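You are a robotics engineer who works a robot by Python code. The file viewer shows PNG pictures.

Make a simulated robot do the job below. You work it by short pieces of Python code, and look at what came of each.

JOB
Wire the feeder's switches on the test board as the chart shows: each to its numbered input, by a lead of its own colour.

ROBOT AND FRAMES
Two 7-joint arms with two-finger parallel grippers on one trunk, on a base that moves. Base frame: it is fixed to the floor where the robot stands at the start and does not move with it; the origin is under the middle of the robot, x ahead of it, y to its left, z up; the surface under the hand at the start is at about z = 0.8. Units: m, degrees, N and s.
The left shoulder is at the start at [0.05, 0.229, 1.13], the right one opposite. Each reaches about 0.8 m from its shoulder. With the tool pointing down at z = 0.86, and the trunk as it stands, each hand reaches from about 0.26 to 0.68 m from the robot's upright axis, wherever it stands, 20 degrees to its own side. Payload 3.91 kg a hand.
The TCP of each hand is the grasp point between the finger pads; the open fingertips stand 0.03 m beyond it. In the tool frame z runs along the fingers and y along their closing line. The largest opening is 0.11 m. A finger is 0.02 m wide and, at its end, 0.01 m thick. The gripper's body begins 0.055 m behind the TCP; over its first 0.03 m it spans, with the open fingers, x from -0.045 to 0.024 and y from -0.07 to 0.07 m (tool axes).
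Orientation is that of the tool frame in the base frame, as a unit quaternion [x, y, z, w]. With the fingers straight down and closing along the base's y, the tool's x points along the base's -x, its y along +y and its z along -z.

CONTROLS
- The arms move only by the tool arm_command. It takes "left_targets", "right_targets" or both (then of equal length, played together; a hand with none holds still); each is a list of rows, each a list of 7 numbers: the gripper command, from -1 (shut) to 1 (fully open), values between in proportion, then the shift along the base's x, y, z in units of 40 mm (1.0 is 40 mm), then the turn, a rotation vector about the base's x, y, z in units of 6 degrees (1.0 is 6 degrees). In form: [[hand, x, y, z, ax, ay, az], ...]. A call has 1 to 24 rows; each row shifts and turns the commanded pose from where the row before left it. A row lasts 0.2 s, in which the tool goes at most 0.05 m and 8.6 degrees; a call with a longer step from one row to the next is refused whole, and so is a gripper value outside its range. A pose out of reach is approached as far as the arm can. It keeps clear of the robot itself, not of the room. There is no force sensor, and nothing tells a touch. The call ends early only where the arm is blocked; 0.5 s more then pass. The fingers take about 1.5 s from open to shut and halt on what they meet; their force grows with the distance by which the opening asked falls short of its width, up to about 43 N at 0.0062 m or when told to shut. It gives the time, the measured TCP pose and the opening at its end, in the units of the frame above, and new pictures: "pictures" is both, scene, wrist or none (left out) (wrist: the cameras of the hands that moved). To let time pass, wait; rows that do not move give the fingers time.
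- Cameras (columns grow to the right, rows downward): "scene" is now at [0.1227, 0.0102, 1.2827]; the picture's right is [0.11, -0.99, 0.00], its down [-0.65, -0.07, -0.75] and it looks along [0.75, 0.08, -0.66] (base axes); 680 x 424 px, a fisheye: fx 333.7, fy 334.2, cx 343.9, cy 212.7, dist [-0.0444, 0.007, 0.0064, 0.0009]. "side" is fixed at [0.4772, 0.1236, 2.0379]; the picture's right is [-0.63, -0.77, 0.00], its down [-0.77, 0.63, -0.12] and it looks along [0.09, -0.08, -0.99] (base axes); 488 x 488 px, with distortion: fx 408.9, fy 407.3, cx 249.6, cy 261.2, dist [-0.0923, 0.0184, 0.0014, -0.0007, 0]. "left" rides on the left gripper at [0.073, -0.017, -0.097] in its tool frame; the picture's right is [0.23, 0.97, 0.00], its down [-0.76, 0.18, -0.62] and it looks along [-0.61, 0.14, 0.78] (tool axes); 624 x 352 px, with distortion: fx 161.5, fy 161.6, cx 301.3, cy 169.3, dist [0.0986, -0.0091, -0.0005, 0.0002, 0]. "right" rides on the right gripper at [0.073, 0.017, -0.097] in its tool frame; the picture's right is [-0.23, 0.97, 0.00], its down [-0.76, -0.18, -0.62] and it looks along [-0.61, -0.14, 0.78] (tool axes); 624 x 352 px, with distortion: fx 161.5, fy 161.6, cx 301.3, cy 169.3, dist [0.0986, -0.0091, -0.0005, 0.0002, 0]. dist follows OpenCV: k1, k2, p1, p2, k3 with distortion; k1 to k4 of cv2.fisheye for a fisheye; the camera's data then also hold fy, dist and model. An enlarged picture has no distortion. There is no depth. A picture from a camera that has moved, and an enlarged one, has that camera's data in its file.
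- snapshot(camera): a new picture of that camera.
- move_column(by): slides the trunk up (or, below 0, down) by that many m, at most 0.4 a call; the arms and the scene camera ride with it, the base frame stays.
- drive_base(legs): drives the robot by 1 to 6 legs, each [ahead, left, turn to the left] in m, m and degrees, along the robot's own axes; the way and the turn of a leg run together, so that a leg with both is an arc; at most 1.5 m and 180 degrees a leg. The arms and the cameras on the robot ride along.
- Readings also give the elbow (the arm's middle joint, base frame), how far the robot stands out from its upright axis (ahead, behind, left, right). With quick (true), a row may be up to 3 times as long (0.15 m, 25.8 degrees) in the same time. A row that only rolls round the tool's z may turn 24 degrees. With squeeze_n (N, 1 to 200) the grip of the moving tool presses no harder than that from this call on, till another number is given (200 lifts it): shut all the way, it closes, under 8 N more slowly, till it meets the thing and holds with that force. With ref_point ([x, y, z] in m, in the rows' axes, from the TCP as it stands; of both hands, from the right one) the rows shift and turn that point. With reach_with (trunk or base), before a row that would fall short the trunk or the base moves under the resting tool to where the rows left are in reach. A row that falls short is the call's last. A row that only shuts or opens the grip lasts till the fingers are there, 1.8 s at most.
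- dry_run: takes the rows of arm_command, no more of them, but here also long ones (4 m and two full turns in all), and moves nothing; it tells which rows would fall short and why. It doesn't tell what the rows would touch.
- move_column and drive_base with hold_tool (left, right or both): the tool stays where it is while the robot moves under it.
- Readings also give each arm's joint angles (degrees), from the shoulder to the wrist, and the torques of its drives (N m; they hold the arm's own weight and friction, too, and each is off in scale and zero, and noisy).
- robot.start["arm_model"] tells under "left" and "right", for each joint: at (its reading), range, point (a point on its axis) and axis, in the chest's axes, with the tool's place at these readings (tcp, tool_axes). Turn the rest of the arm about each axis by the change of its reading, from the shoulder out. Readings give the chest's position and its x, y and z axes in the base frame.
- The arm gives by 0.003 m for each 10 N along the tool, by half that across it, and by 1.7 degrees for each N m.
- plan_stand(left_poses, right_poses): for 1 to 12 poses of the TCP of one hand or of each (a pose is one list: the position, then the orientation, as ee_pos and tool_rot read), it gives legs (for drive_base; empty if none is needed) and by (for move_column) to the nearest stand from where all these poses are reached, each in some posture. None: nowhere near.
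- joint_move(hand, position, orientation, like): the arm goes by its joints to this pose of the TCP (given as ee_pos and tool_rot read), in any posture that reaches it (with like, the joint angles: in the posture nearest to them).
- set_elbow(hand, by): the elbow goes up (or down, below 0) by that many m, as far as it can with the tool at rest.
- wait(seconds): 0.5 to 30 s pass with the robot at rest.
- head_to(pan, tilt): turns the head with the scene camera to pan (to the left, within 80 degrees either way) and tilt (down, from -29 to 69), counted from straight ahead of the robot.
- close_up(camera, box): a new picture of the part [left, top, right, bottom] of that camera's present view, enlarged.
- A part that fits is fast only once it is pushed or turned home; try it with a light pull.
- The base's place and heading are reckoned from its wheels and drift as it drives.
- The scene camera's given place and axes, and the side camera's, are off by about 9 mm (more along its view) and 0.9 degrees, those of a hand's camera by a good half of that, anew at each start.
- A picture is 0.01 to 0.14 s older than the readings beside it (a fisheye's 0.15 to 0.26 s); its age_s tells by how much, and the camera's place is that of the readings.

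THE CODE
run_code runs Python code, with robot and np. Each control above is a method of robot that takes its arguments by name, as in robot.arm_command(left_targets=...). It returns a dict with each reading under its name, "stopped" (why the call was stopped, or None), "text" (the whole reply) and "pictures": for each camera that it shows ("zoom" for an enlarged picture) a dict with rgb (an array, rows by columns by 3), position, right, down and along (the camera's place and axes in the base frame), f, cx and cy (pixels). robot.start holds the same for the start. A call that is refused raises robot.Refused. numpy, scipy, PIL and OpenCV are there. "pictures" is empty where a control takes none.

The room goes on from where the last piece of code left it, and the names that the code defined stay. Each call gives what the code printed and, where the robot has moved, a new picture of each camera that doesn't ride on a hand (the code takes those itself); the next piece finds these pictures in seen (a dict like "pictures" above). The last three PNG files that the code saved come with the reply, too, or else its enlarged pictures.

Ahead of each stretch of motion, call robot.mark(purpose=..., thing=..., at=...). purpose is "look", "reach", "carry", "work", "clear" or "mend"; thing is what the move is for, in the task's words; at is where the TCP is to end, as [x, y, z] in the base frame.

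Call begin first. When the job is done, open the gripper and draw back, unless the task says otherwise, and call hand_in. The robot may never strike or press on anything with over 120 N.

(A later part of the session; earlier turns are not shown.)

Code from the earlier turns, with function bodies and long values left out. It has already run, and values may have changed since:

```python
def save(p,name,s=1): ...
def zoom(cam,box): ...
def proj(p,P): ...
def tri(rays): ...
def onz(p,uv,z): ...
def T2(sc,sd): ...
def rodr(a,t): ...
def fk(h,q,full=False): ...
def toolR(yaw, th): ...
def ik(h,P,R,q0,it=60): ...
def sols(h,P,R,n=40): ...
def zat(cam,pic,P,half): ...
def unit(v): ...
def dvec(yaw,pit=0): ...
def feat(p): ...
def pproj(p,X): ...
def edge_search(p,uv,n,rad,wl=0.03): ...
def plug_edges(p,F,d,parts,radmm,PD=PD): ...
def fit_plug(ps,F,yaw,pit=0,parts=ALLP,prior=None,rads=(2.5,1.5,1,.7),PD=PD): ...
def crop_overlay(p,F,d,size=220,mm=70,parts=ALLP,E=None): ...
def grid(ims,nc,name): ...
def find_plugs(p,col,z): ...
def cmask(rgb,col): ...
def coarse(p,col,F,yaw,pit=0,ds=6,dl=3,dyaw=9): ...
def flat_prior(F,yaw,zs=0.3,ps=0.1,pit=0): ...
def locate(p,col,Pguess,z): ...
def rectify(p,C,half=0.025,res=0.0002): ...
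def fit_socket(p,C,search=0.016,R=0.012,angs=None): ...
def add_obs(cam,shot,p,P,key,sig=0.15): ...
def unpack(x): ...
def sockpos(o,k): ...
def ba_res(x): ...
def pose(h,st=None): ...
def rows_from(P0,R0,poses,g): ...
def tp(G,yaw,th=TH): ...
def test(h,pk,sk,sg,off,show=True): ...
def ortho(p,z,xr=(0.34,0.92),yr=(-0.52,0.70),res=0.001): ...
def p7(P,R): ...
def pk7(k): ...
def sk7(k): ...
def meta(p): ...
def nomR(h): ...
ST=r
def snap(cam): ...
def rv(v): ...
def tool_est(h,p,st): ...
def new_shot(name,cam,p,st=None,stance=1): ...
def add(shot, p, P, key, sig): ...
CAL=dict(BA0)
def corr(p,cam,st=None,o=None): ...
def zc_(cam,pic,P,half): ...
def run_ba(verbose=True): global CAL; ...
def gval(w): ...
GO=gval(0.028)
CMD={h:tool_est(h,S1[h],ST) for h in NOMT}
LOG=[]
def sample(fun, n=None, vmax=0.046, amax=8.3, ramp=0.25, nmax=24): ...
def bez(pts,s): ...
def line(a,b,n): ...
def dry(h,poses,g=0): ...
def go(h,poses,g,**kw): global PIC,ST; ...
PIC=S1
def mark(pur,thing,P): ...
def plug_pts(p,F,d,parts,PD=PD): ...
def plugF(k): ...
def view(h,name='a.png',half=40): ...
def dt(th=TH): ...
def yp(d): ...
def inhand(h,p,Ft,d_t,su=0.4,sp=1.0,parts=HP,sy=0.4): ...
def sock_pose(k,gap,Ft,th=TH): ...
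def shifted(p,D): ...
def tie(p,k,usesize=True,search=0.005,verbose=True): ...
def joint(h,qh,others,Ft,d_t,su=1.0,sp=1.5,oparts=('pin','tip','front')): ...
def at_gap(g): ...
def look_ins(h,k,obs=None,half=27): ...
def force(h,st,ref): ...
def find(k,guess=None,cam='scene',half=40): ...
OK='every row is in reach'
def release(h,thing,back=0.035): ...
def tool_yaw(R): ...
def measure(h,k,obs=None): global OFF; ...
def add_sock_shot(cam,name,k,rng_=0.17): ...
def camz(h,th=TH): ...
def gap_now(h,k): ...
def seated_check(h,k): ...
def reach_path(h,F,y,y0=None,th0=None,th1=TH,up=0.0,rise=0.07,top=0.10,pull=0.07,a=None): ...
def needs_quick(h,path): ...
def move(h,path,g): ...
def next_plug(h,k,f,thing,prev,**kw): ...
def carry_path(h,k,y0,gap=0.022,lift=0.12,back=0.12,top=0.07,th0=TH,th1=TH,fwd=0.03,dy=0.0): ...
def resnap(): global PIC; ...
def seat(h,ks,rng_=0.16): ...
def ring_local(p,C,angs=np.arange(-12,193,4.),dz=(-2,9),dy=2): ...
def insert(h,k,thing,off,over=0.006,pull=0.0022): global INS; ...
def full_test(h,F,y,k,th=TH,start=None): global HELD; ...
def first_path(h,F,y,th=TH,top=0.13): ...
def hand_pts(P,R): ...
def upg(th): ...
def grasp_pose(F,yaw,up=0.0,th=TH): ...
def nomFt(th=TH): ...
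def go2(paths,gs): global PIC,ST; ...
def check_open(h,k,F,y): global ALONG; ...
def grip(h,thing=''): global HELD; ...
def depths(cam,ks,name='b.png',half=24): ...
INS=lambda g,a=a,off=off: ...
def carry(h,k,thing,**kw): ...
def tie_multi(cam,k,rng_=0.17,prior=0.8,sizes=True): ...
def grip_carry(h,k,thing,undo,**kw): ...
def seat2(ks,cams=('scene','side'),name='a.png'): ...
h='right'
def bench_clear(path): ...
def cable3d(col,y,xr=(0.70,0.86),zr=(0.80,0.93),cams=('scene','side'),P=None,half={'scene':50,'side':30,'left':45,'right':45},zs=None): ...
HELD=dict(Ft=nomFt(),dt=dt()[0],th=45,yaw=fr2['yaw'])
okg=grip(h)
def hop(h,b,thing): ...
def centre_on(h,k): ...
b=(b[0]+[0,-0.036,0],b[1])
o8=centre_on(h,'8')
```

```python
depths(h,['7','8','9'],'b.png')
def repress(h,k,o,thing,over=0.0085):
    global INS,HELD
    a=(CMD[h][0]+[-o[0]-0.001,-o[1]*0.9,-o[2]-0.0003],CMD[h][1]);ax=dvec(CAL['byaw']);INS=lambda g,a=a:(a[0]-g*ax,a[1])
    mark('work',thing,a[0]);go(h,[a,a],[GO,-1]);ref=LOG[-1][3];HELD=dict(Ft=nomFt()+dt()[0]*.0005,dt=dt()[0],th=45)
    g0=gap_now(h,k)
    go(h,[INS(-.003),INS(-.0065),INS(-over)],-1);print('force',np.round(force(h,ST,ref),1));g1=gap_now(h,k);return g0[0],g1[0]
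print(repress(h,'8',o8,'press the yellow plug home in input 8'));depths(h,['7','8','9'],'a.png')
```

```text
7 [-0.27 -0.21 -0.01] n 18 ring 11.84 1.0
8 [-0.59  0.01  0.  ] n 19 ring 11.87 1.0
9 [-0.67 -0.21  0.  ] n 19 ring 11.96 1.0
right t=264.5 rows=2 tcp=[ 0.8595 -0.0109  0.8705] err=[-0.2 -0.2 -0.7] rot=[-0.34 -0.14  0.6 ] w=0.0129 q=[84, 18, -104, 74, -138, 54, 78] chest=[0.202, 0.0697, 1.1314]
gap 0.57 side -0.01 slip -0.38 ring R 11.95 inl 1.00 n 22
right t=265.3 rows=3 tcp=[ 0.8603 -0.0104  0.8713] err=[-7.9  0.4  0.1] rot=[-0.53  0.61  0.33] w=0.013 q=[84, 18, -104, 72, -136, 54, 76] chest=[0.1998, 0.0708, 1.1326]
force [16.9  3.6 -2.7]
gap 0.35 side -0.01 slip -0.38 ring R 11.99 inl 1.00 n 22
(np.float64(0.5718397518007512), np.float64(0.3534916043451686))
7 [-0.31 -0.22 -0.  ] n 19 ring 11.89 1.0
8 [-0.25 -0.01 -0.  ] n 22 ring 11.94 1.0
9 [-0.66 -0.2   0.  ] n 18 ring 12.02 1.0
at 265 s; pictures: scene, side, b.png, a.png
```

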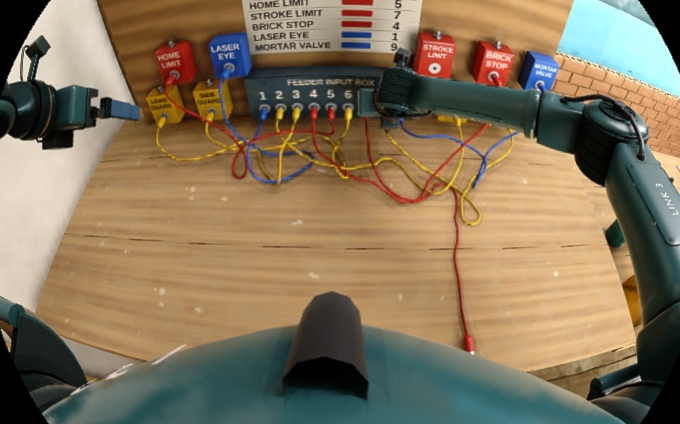

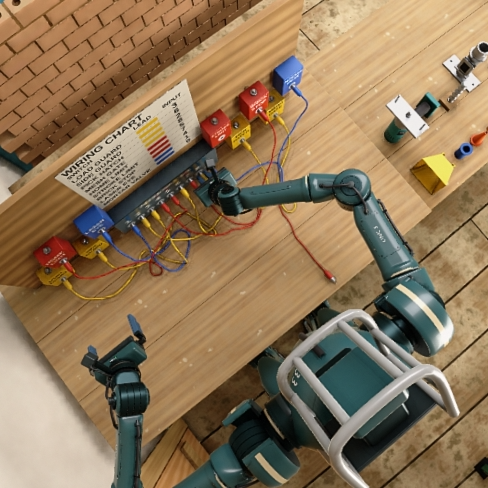

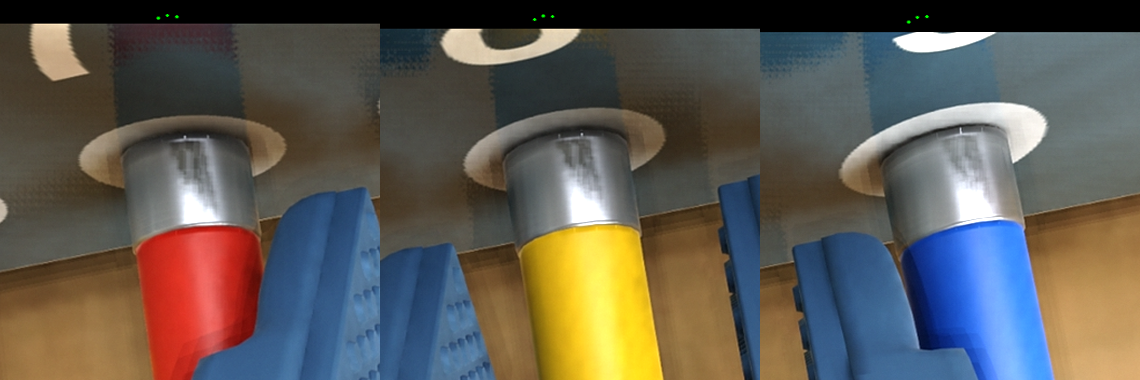

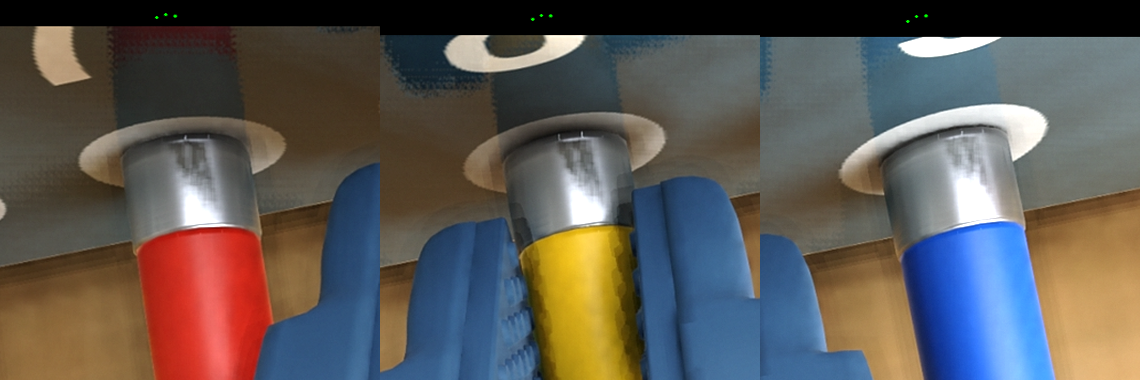

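```python
go(h,[INS(-.002),INS(.002)],-1);g=gap_now(h,'8');depths(h,['7','8','9'],'a.png')
```

```text
right t=266.0 rows=2 tcp=[ 0.8603 -0.011   0.8705] err=[ 2.6 -0.3 -0.7] rot=[-0.18 -0.06  0.11] w=0.013 q=[83, 18, -104, 74, -138, 55, 78] chest=[0.202, 0.0704, 1.1317]
gap 0.39 side -0.03 slip -0.37 ring R 11.99 inl 1.00 n 21
7 [-0.3  -0.22 -0.  ] n 16 ring 11.87 1.0
8 [-0.38  0.04 -0.  ] n 21 ring 11.91 1.0
9 [-0.65 -0.21  0.  ] n 18 ring 11.95 1.0
at 266 s; pictures: scene, side, a.png
```

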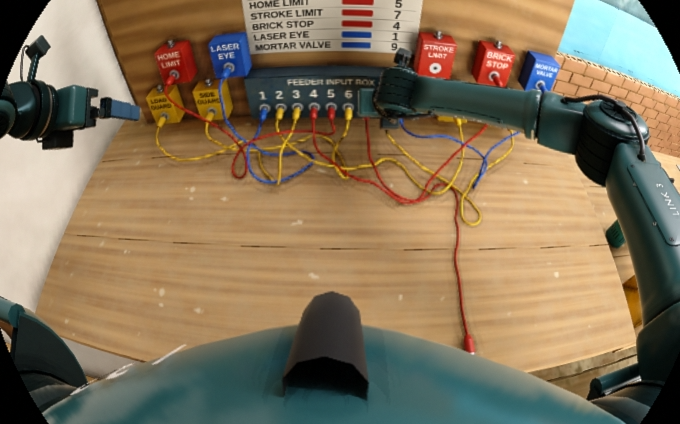

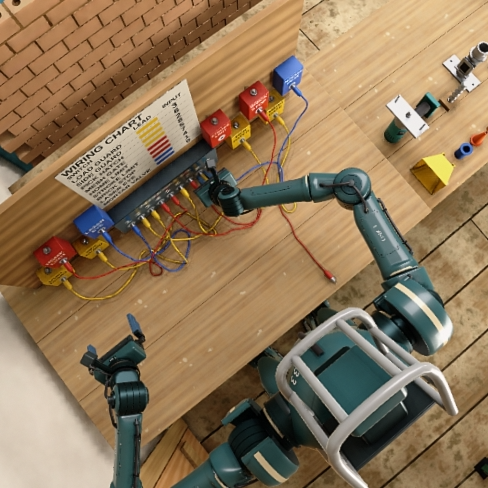

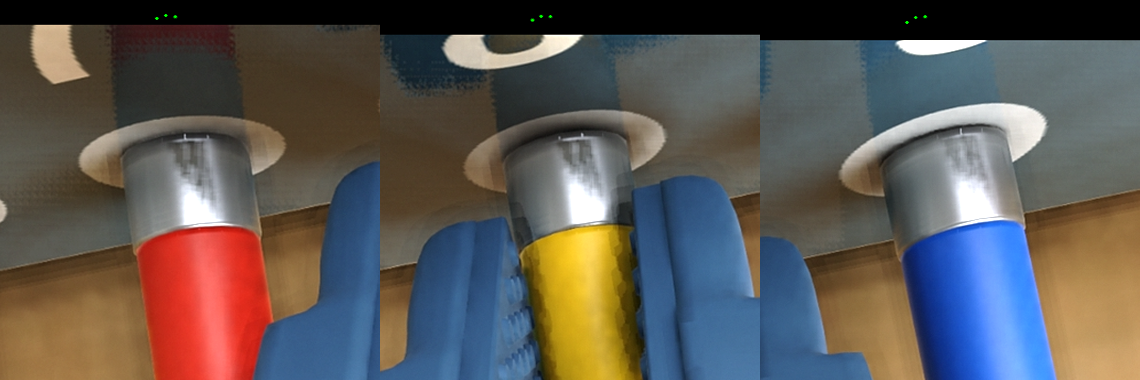

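```python
b=INS(0.0);b=(b[0]+[0,-0.0355,0],b[1]);hop(h,b,'blue plug in input 9');o9=centre_on(h,'9');pg=view(h)
if np.abs(o9).max()<0.004:
    print(repress(h,'9',o9,'press the blue plug home in input 9',over=0.010));depths(h,['7','8','9'],'b.png')
```

```text
right t=268.3 rows=8 tcp=[ 0.8609 -0.0464  0.8702] err=[ 1.2 -0.2 -1. ] rot=[-0.18 -0.09  0.14] w=0.0278 q=[84, 24, -105, 77, -138, 52, 76] chest=[0.2013, 0.071, 1.1302]
right tie [('7', 11.87, 0.06), ('8', 11.87, 0.07), ('9', 11.92, 0.01)] D [-0.53 -0.48  0.11] sd [0.15 0.07 0.37]
grip point off the plug [ 0.45 -0.73 -1.  ]
right t=269.2 rows=2 tcp=[ 0.8582 -0.0453  0.8711] err=[-0.1  0.2 -0.8] rot=[-0.25 -0.08  0.08] w=0.0129 q=[84, 24, -105, 77, -138, 53, 77] chest=[0.2013, 0.071, 1.1302]
gap 0.66 side -0.06 slip 0.81 ring R 11.88 inl 1.00 n 19
right t=270.1 rows=3 tcp=[ 0.859  -0.0457  0.872 ] err=[-9.2 -0.1  0.1] rot=[-0.37  1.05  0.01] w=0.0129 q=[84, 23, -104, 76, -135, 53, 75] chest=[0.1988, 0.0694, 1.1298]
force [19.9  1.8 -2.4]
gap 0.43 side -0.00 slip 0.79 ring R 11.91 inl 1.00 n 20
(np.float64(0.6572913248477086), np.float64(0.43374212703983783))
7 [-0.27 -0.12 -0.  ] n 20 ring 11.9 1.0
8 [-0.41 -0.13 -0.  ] n 21 ring 11.89 1.0
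9 [-0.23  0.04 -0.  ] n 19 ring 11.92 1.0
at 270 s; pictures: scene, side, a.png, b.png
```

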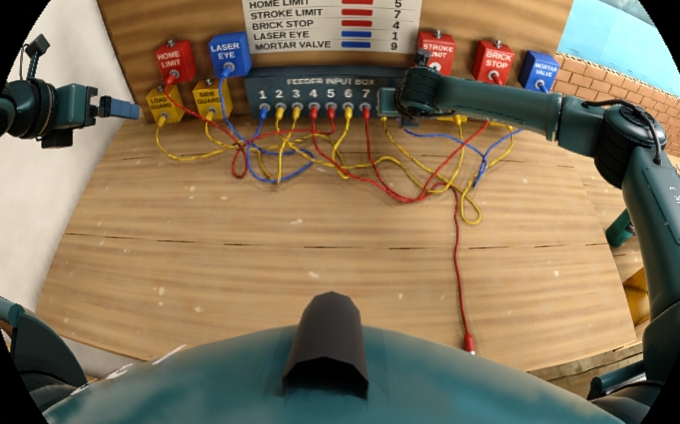

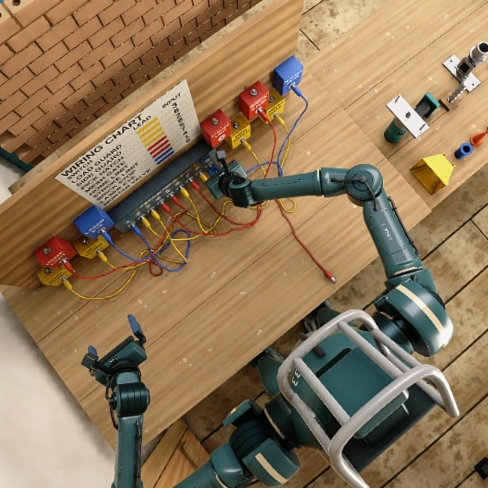

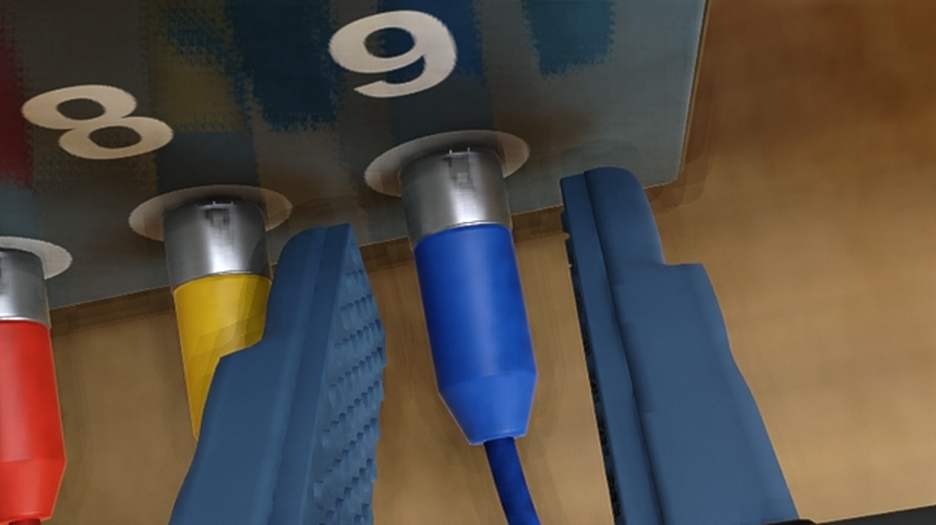

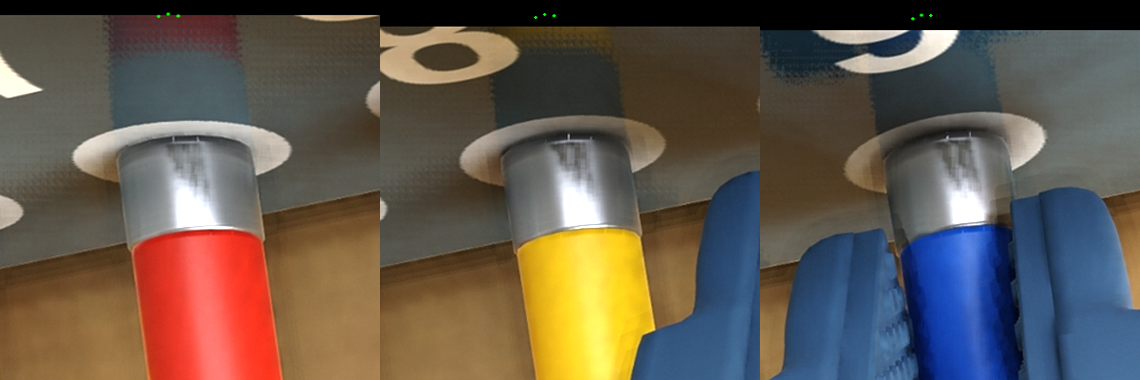

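```python
go(h,[INS(-.003),INS(.002)],-1);g=gap_now(h,'9');depths(h,['7','8','9'],'a.png')
f2b=find('R2b',guess=[0.395,-0.12],cam='side',half=28);print(full_test(h,f2b['F'],f2b['yaw'],'STROKE'))
save(zc_('scene',corr(PIC['scene'],'scene'),np.array([.72,-0.08,.8]),75),'b.png',1.0)
```

```text
right t=271.0 rows=2 tcp=[ 0.8578 -0.0461  0.8715] err=[ 1.6 -0.5 -0.4] rot=[-0.29 -0.14 -0.03] w=0.0129 q=[85, 24, -106, 78, -137, 53, 78] chest=[0.2033, 0.0694, 1.1283]
gap 0.63 side -0.05 slip 0.80 ring R 11.89 inl 1.00 n 19
7 [-0.31 -0.1  -0.  ] n 19 ring 11.98 1.0
8 [-0.46 -0.11 -0.  ] n 18 ring 11.98 1.0
9 [-0.66  0.06 -0.  ] n 18 ring 12.03 1.0
R2b side [ 0.3941 -0.1198  0.8061] 183.2 moved [-1.  0.  0.] n 55 0.06
('every row is in reach', 9, 23)
at 271 s; pictures: scene, side, a.png, b.png
```

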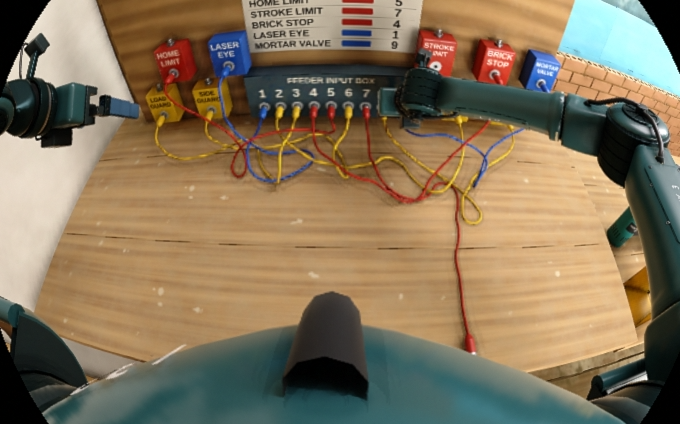

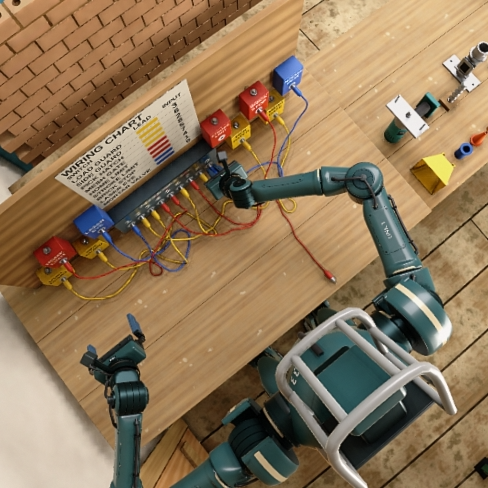

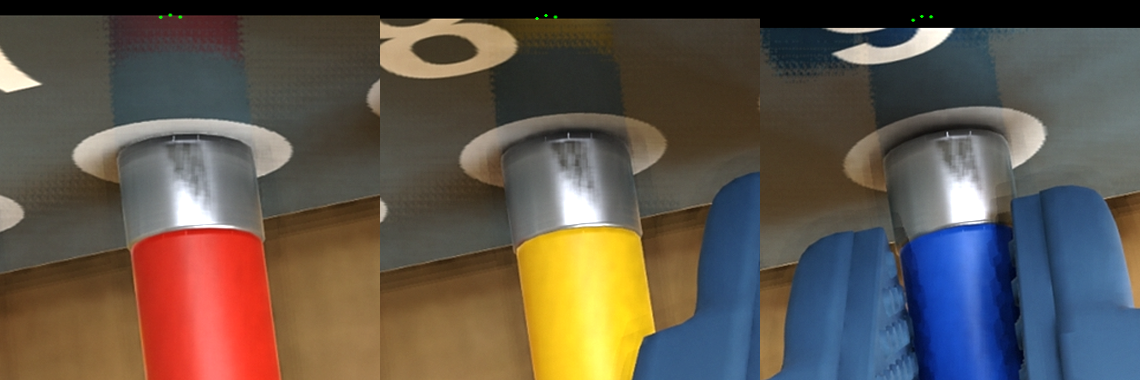

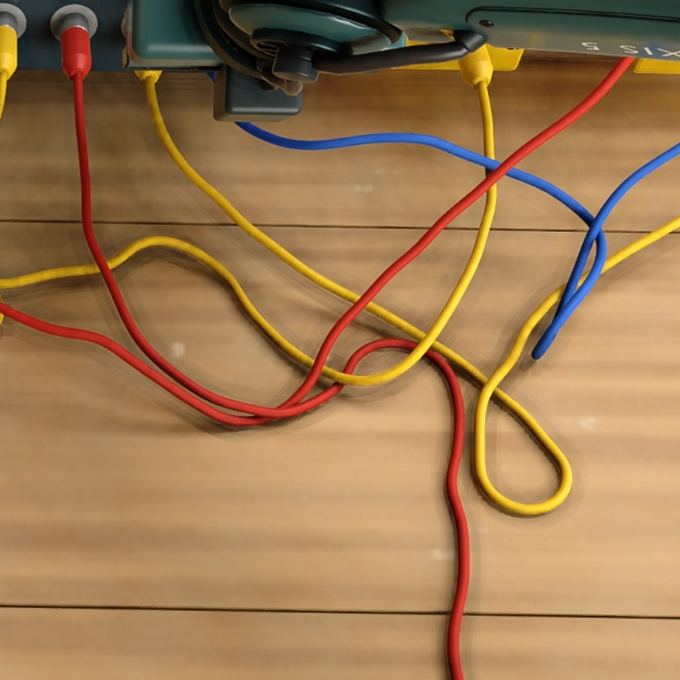

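```python
pcs={c:corr(PIC[c],c) for c in('right','left')};ims=[]
for kk in('6','7','8','9'):
    Cc=sockpos(CAL,kk);qs=[]
    for c in pcs:
        p=zc_(c,pcs[c],Cc-[.006,0,0],20);fs_=ring_local(p,Cc,dz=(-4,4),dy=3,angs=np.arange(-12,193,4.) if c=='right' else np.arange(-40,150,4.));o=np.array(p['position']);v=unit(fs_['P']-o)
        qs.append(shifted(p,Cc-(o+v*((Cc-o)@v))));print('  ',c,round(fs_['R']*1000,2),round(fs_['inl'],2))
    f=fit_plug(qs,Cc-[.0003,0,0],0,0,parts=[('collar','ring','front'),('collar','front') if kk=='9' else ('collar','ring','front')],prior=lambda x:np.r_[(x[:3]-Cc*1000)/2,x[3]/1,x[4]/1],rads=(1.5,1,.7,.5))
    print(kk,np.round((f['F']-Cc)*1000,2),'yaw %.1f pit %.1f'%(f['yaw'],f['pit']),'n',f['n'])
    ims.append(np.clip(crop_overlay(qs[1],Cc+[.009,0,0],dvec(0),380,48,('tip',))*1.6,0,255).astype(np.uint8))
grid(ims,4,'a.png')
```

```text
right 11.95 0.98
   left 12.24 0.94
6 [-0.1  -0.29  0.21] yaw -0.7 pit 1.3 n 50
   right 11.97 1.0
   left 12.3 0.96
7 [-0.39 -0.26  0.45] yaw 1.0 pit 0.9 n 49
   right 11.98 1.0
   left 12.2 0.94
8 [-0.19 -0.18  0.23] yaw -0.0 pit 2.0 n 52
   right 12.05 1.0
   left 12.17 0.9
9 [-0.41 -0.06  0.12] yaw -0.8 pit 1.5 n 39
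at 271 s; pictures: a.png
```

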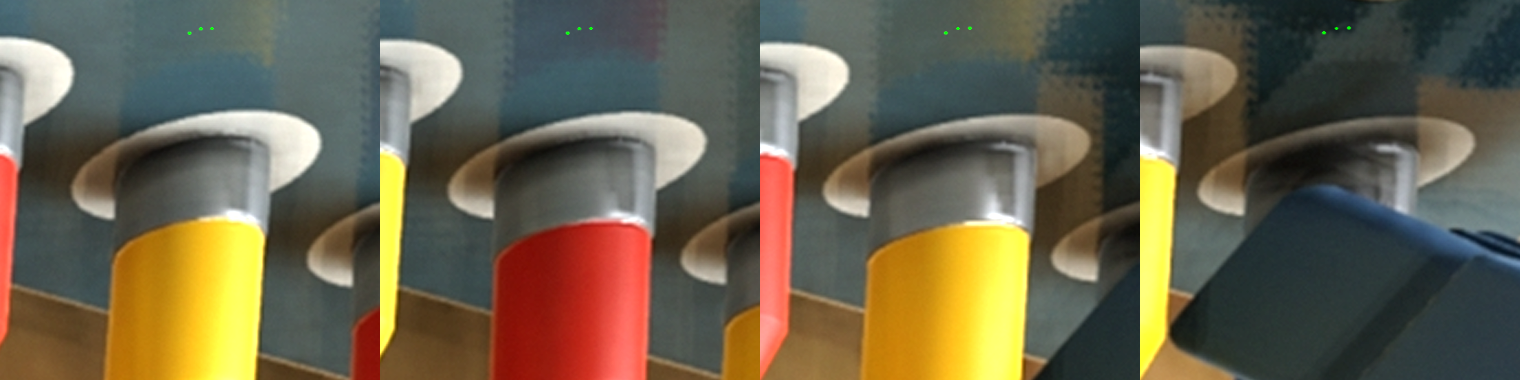

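```python
f=next_plug(h,'R2b',f2b,'red lead, plug for the stroke limit','input 9 plug',rise=0.12,top=0.11,up=-0.0002)
if f: CMD[h]=(CMD[h][0]+[0,0,0.0002],CMD[h][1])
```

```text
every row is in reach 24
right t=272.5 rows=4 tcp=[ 0.8332 -0.0456  0.8957] err=[ 1.7 -0.1 -1. ] rot=[-0.16 -0.27  0.34] w=0.0278 q=[88, 28, -105, 87, -138, 57, 80] chest=[0.2013, 0.0703, 1.1294]
right t=277.6 rows=24 tcp=[ 0.4298 -0.1177  0.8286] err=[-0.5  0.1  0.2] rot=[0.27 0.33 0.25] w=0.0278 q=[79, 46, -111, 115, -68, 87, -119] chest=[0.2016, 0.0702, 1.1317]
plug vs fingers: along 0.9 side -0.2 up 0.2 dyaw -1.3 n 40
at 278 s; pictures: scene, side, a.png
```

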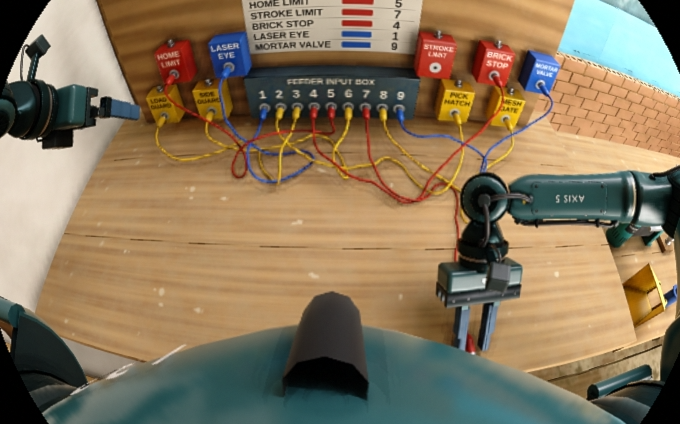

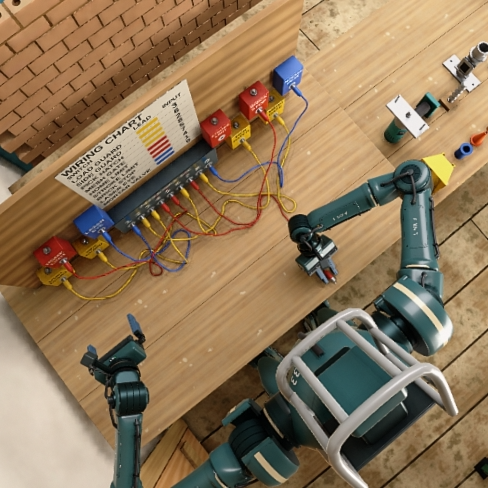

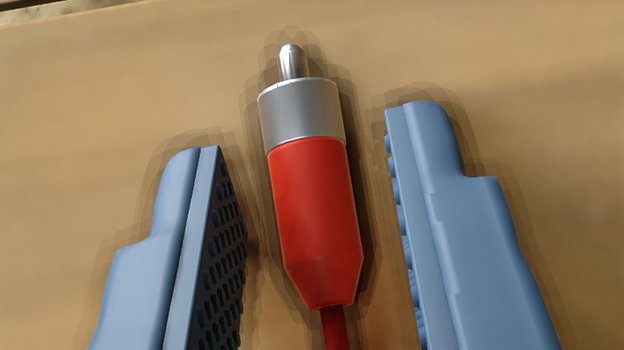

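```python
grip_carry(h,'STROKE','red lead to the stroke limit',0.0002,lift=0.14,top=0.02,fwd=0.04)
```

```text
right t=278.4 rows=1 tcp=[ 0.4306 -0.1177  0.8279] err=[ 0.4  0.1 -0.7] rot=[0.02 0.47 0.38] w=0.0126 q=[79, 46, -111, 115, -68, 87, -119] chest=[0.2016, 0.0701, 1.1316]
in hand: along 0.67 side -0.04 up 0.26  dyaw -1.1 dpit 0.4  n 39 med 0.05
held up vs nominal 0.18
every row is in reach / every row is in reach 24
right t=283.7 rows=24 tcp=[ 0.8354 -0.1056  0.9796] err=[-0.9  1.6 -1.6] rot=[-0.28 -0.06  0.36] w=0.0126 q=[100, 37, -107, 92, -125, 56, 70] chest=[0.2008, 0.0707, 1.1293]
right tie [('STROKE', 12.0, 0.0), ('BRICK', 12.18, 0.05)] D [-0.12 -0.   -0.46] sd [0.15 0.05 0.25]
in hand: along -0.50 side -0.45 up 0.33  dyaw 1.2 dpit 0.9  n 41 med 0.04
offset hand only [-23.48   2.34  -1.58] yaw 1.4 pit 0.9
at 284 s; pictures: scene, side, a.png
```

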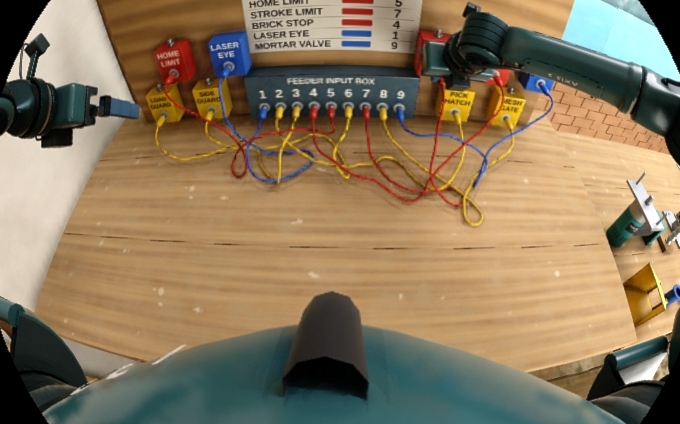

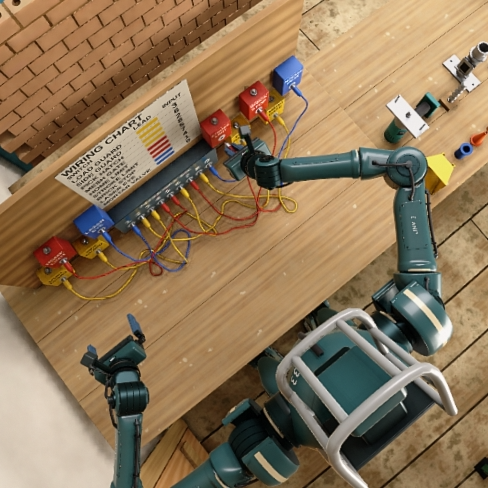

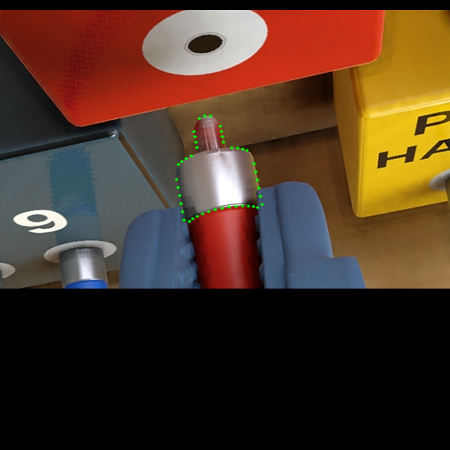

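```python
ok=insert(h,'STROKE','plug the red lead into the stroke limit',OFF+[0,-0.0001,-0.0002],over=0.007)
depths(h,['6','7','8','9'],'b.png',half=20)
```

```text
right t=285.2 rows=6 tcp=[ 0.8583 -0.108   0.9812] err=[-8.4  1.4 -1.7] rot=[-0.29  0.61  0.22] w=0.0126 q=[100, 34, -107, 84, -120, 54, 65] chest=[0.1993, 0.0696, 1.1279]
force [13.5  1.   0.5]
gap 0.13 side 0.15 slip -0.06 ring R 12.03 inl 1.00 n 23
right t=285.8 rows=2 tcp=[ 0.8578 -0.1081  0.9815] err=[ 0.2  1.3 -1.4] rot=[-0.21 -0.12  0.47] w=0.0126 q=[100, 35, -107, 86, -122, 54, 66] chest=[0.2026, 0.0711, 1.1274]
force [-3.8 -2.6  1.6]
gap 0.18 side 0.19 slip -0.05 ring R 12.03 inl 1.00 n 23
HOLDS
6 [-0.21 -0.15 -0.  ] n 23 ring 12.07 1.0
7 [-0.33 -0.11 -0.  ] n 23 ring 12.1 1.0
8 [-0.39 -0.16 -0.  ] n 23 ring 12.13 1.0
9 [-0.72 -0.26 -0.01] n 9 ring 11.93 0.77
at 286 s; pictures: scene, side, a.png, b.png
```

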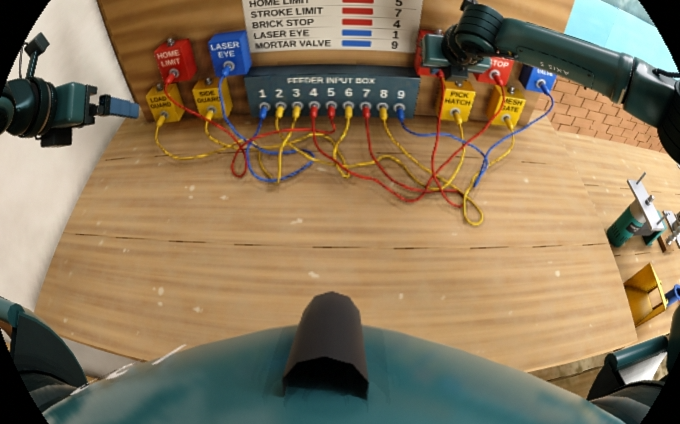

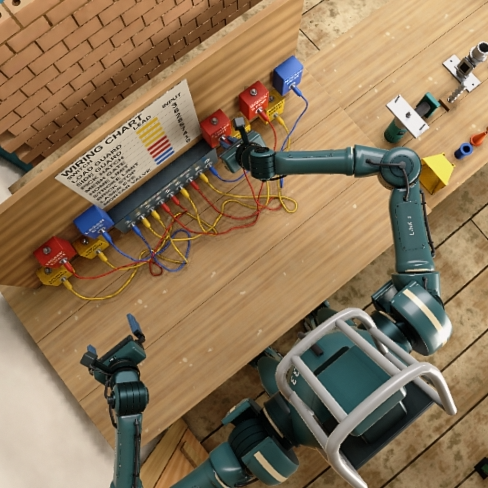

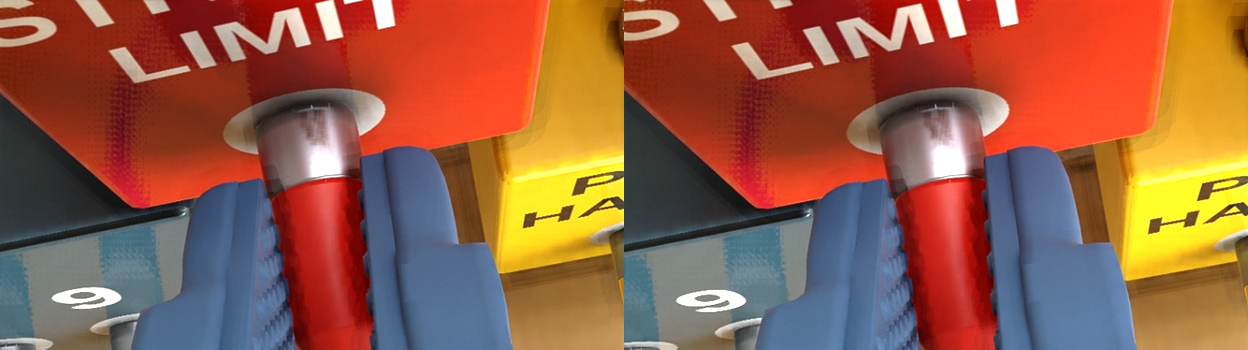

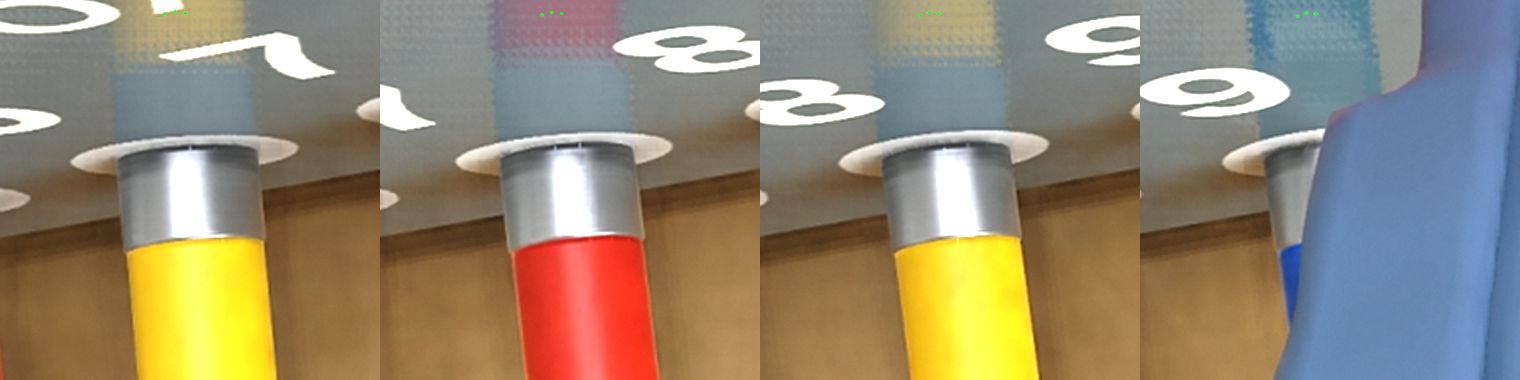

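```python
a=CMD[h];G0=a[0]+.03*a[1][:,2];z=a[1][:,2]
pp=sample(lambda s:tp(bez([G0,G0-0.08*z,[0.70,-0.20,1.04],[0.66,-0.26,1.04]],s),CAL['byaw'],45),vmax=0.036);n=len(pp)
t=dry(h,pp);print(t,n)
if t==OK:
    mark('clear','stroke limit plug',pp[-1][0])
    go(h,[a]+pp,[GO]+list(np.interp(np.arange(1,n+1),[3,n],[GO,1])))
    save(zoom('scene',[140,25,345,215]),'a.png',1.4);save(zoom('scene',[300,25,570,240]),'b.png',1.4);save(zoom('side',[20,40,320,340]),'c.png',2)
```

```text
every row is in reach 12
right t=289.0 rows=13 tcp=[ 0.6385 -0.2589  1.0598] err=[-0.3  1.1 -1.5] rot=[ 0.02 -0.36  0.26] w=0.1101 q=[116, 86, -103, 133, -114, 68, 52] chest=[0.2018, 0.072, 1.1309]
at 289 s; pictures: scene, side, a.png, b.png, c.png
```

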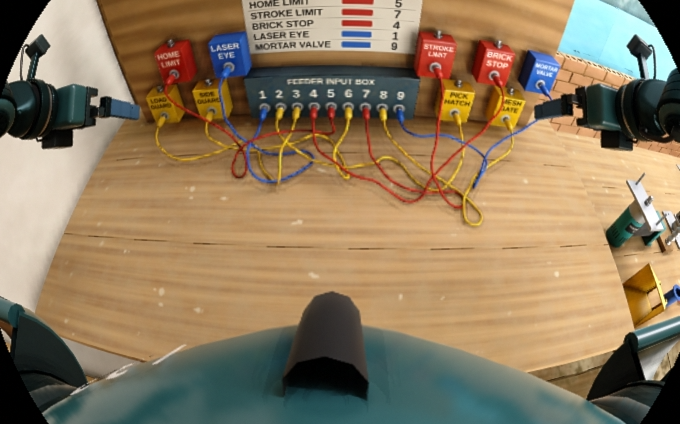

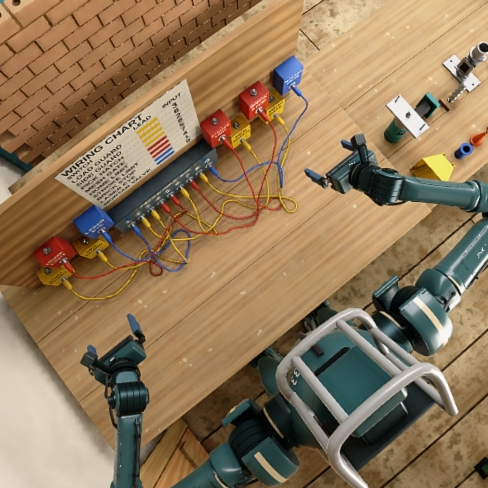

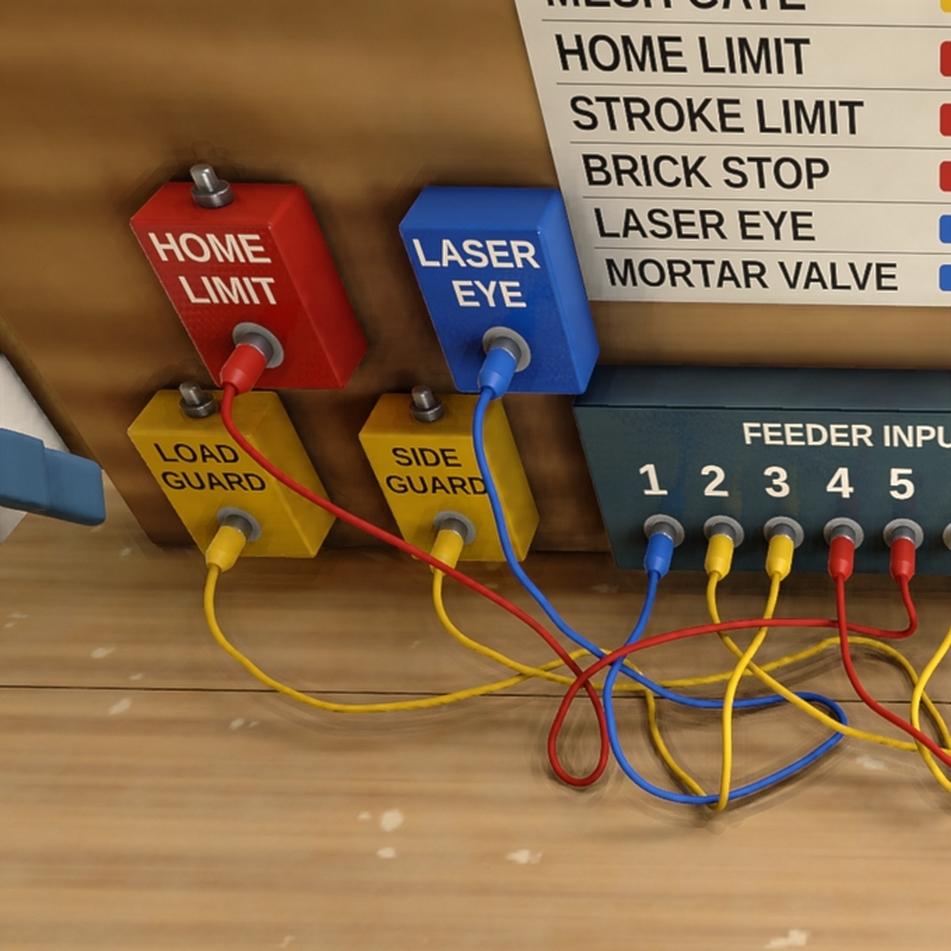

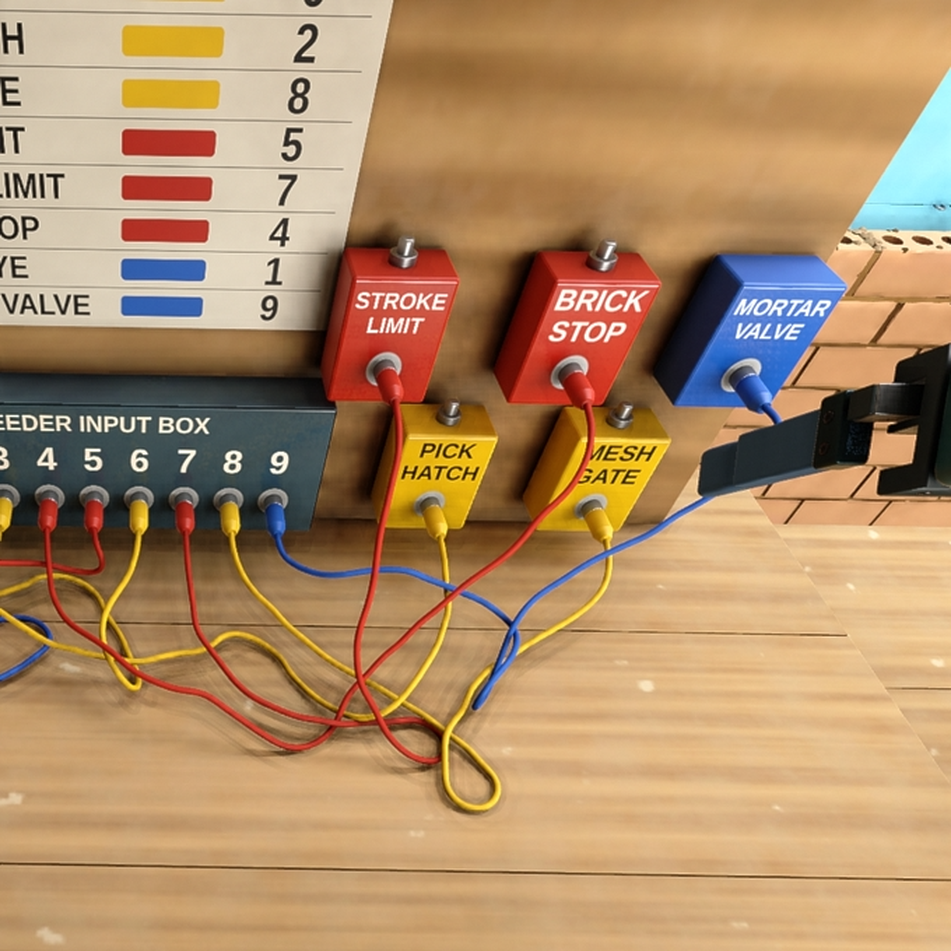

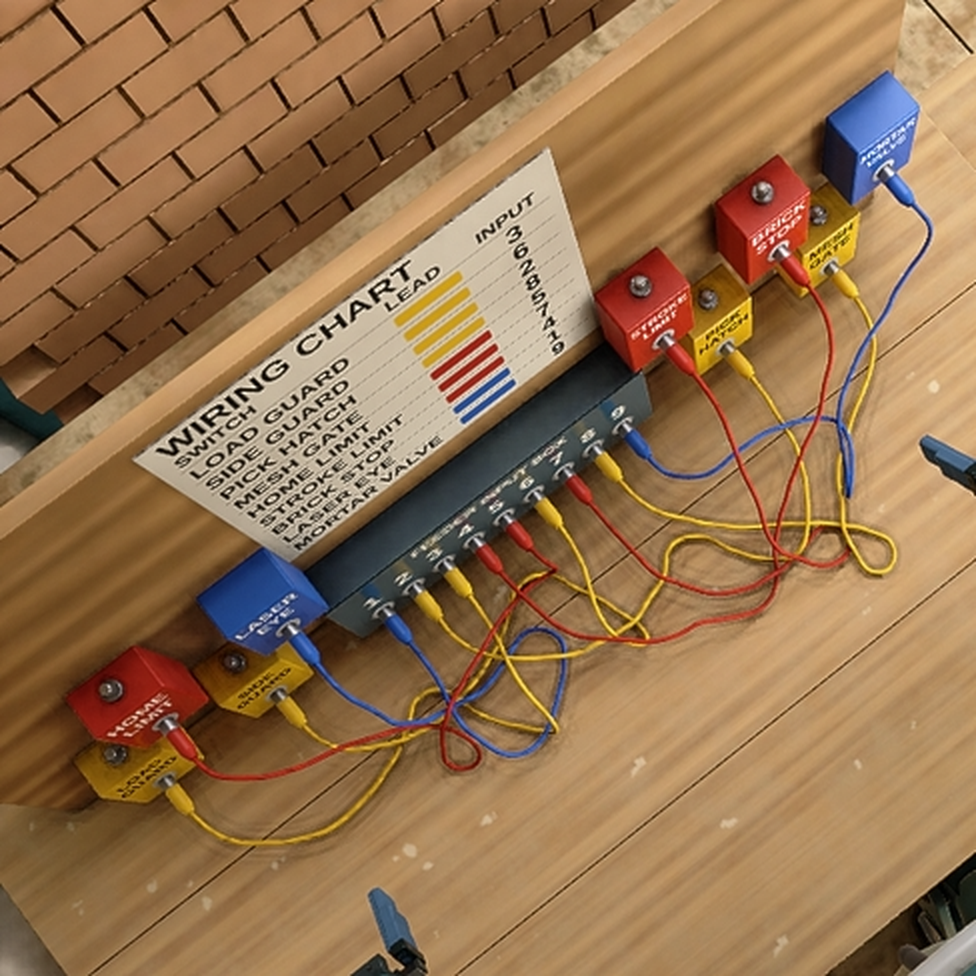

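```python
from PIL import Image
r1 = robot.snapshot(camera='scene')
r2 = robot.snapshot(camera='side')
Image.fromarray(r1['pictures']['scene']['rgb']).resize((1360,848), Image.LANCZOS).save('final_scene.png')
Image.fromarray(r2['pictures']['side']['rgb']).resize((976,976), Image.LANCZOS).save('final_side.png')
print(r1['text'][:1500])
try:
    print(depths('side',['1','2','3','4','5','6','7','8','9','LOAD','SIDE','HOME','LASER','STROKE','PICK','BRICK','MESH','MORTAR'],'a.png',half=12))
except Exception as e:
    print('err', e)
```

```text
taken
1 [-0.46 -0.2  -0.  ] n 23 ring 12.04 1.0
2 [-0.21 -0.23 -0.  ] n 20 ring 12.03 1.0
3 [-0.11 -0.13 -0.  ] n 20 ring 12.01 1.0
4 [-0.4 -0.1  0. ] n 19 ring 12.05 1.0
5 [-0.53 -0.19  0.  ] n 18 ring 12.09 1.0
6 [-0.3  -0.13  0.  ] n 16 ring 12.01 1.0
7 [-0.49 -0.2   0.  ] n 18 ring 12.03 1.0
8 [-0.51 -0.05  0.  ] n 17 ring 12.05 1.0
9 [-0.8  -0.08  0.  ] n 19 ring 12.03 1.0
LOAD [-0.46 -0.21 -0.  ] n 25 ring 12.15 1.0
SIDE [-0.43 -0.35 -0.  ] n 25 ring 12.15 1.0
HOME [-0.67 -0.14 -0.  ] n 25 ring 12.09 1.0
LASER [-0.57 -0.2  -0.  ] n 23 ring 12.11 1.0
STROKE [-0.55 -0.31  0.  ] n 25 ring 12.13 1.0
PICK [-0.46 -0.2   0.  ] n 23 ring 12.23 1.0
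BRICK [-0.53 -0.06  0.  ] n 25 ring 12.15 1.0
MESH [-0.57 -0.03  0.  ] n 24 ring 12.23 1.0
MORTAR [-0.62  0.11 -0.  ] n 23 ring 12.12 1.0
None
at 289 s; pictures: final_scene.png, final_side.png, a.png
```

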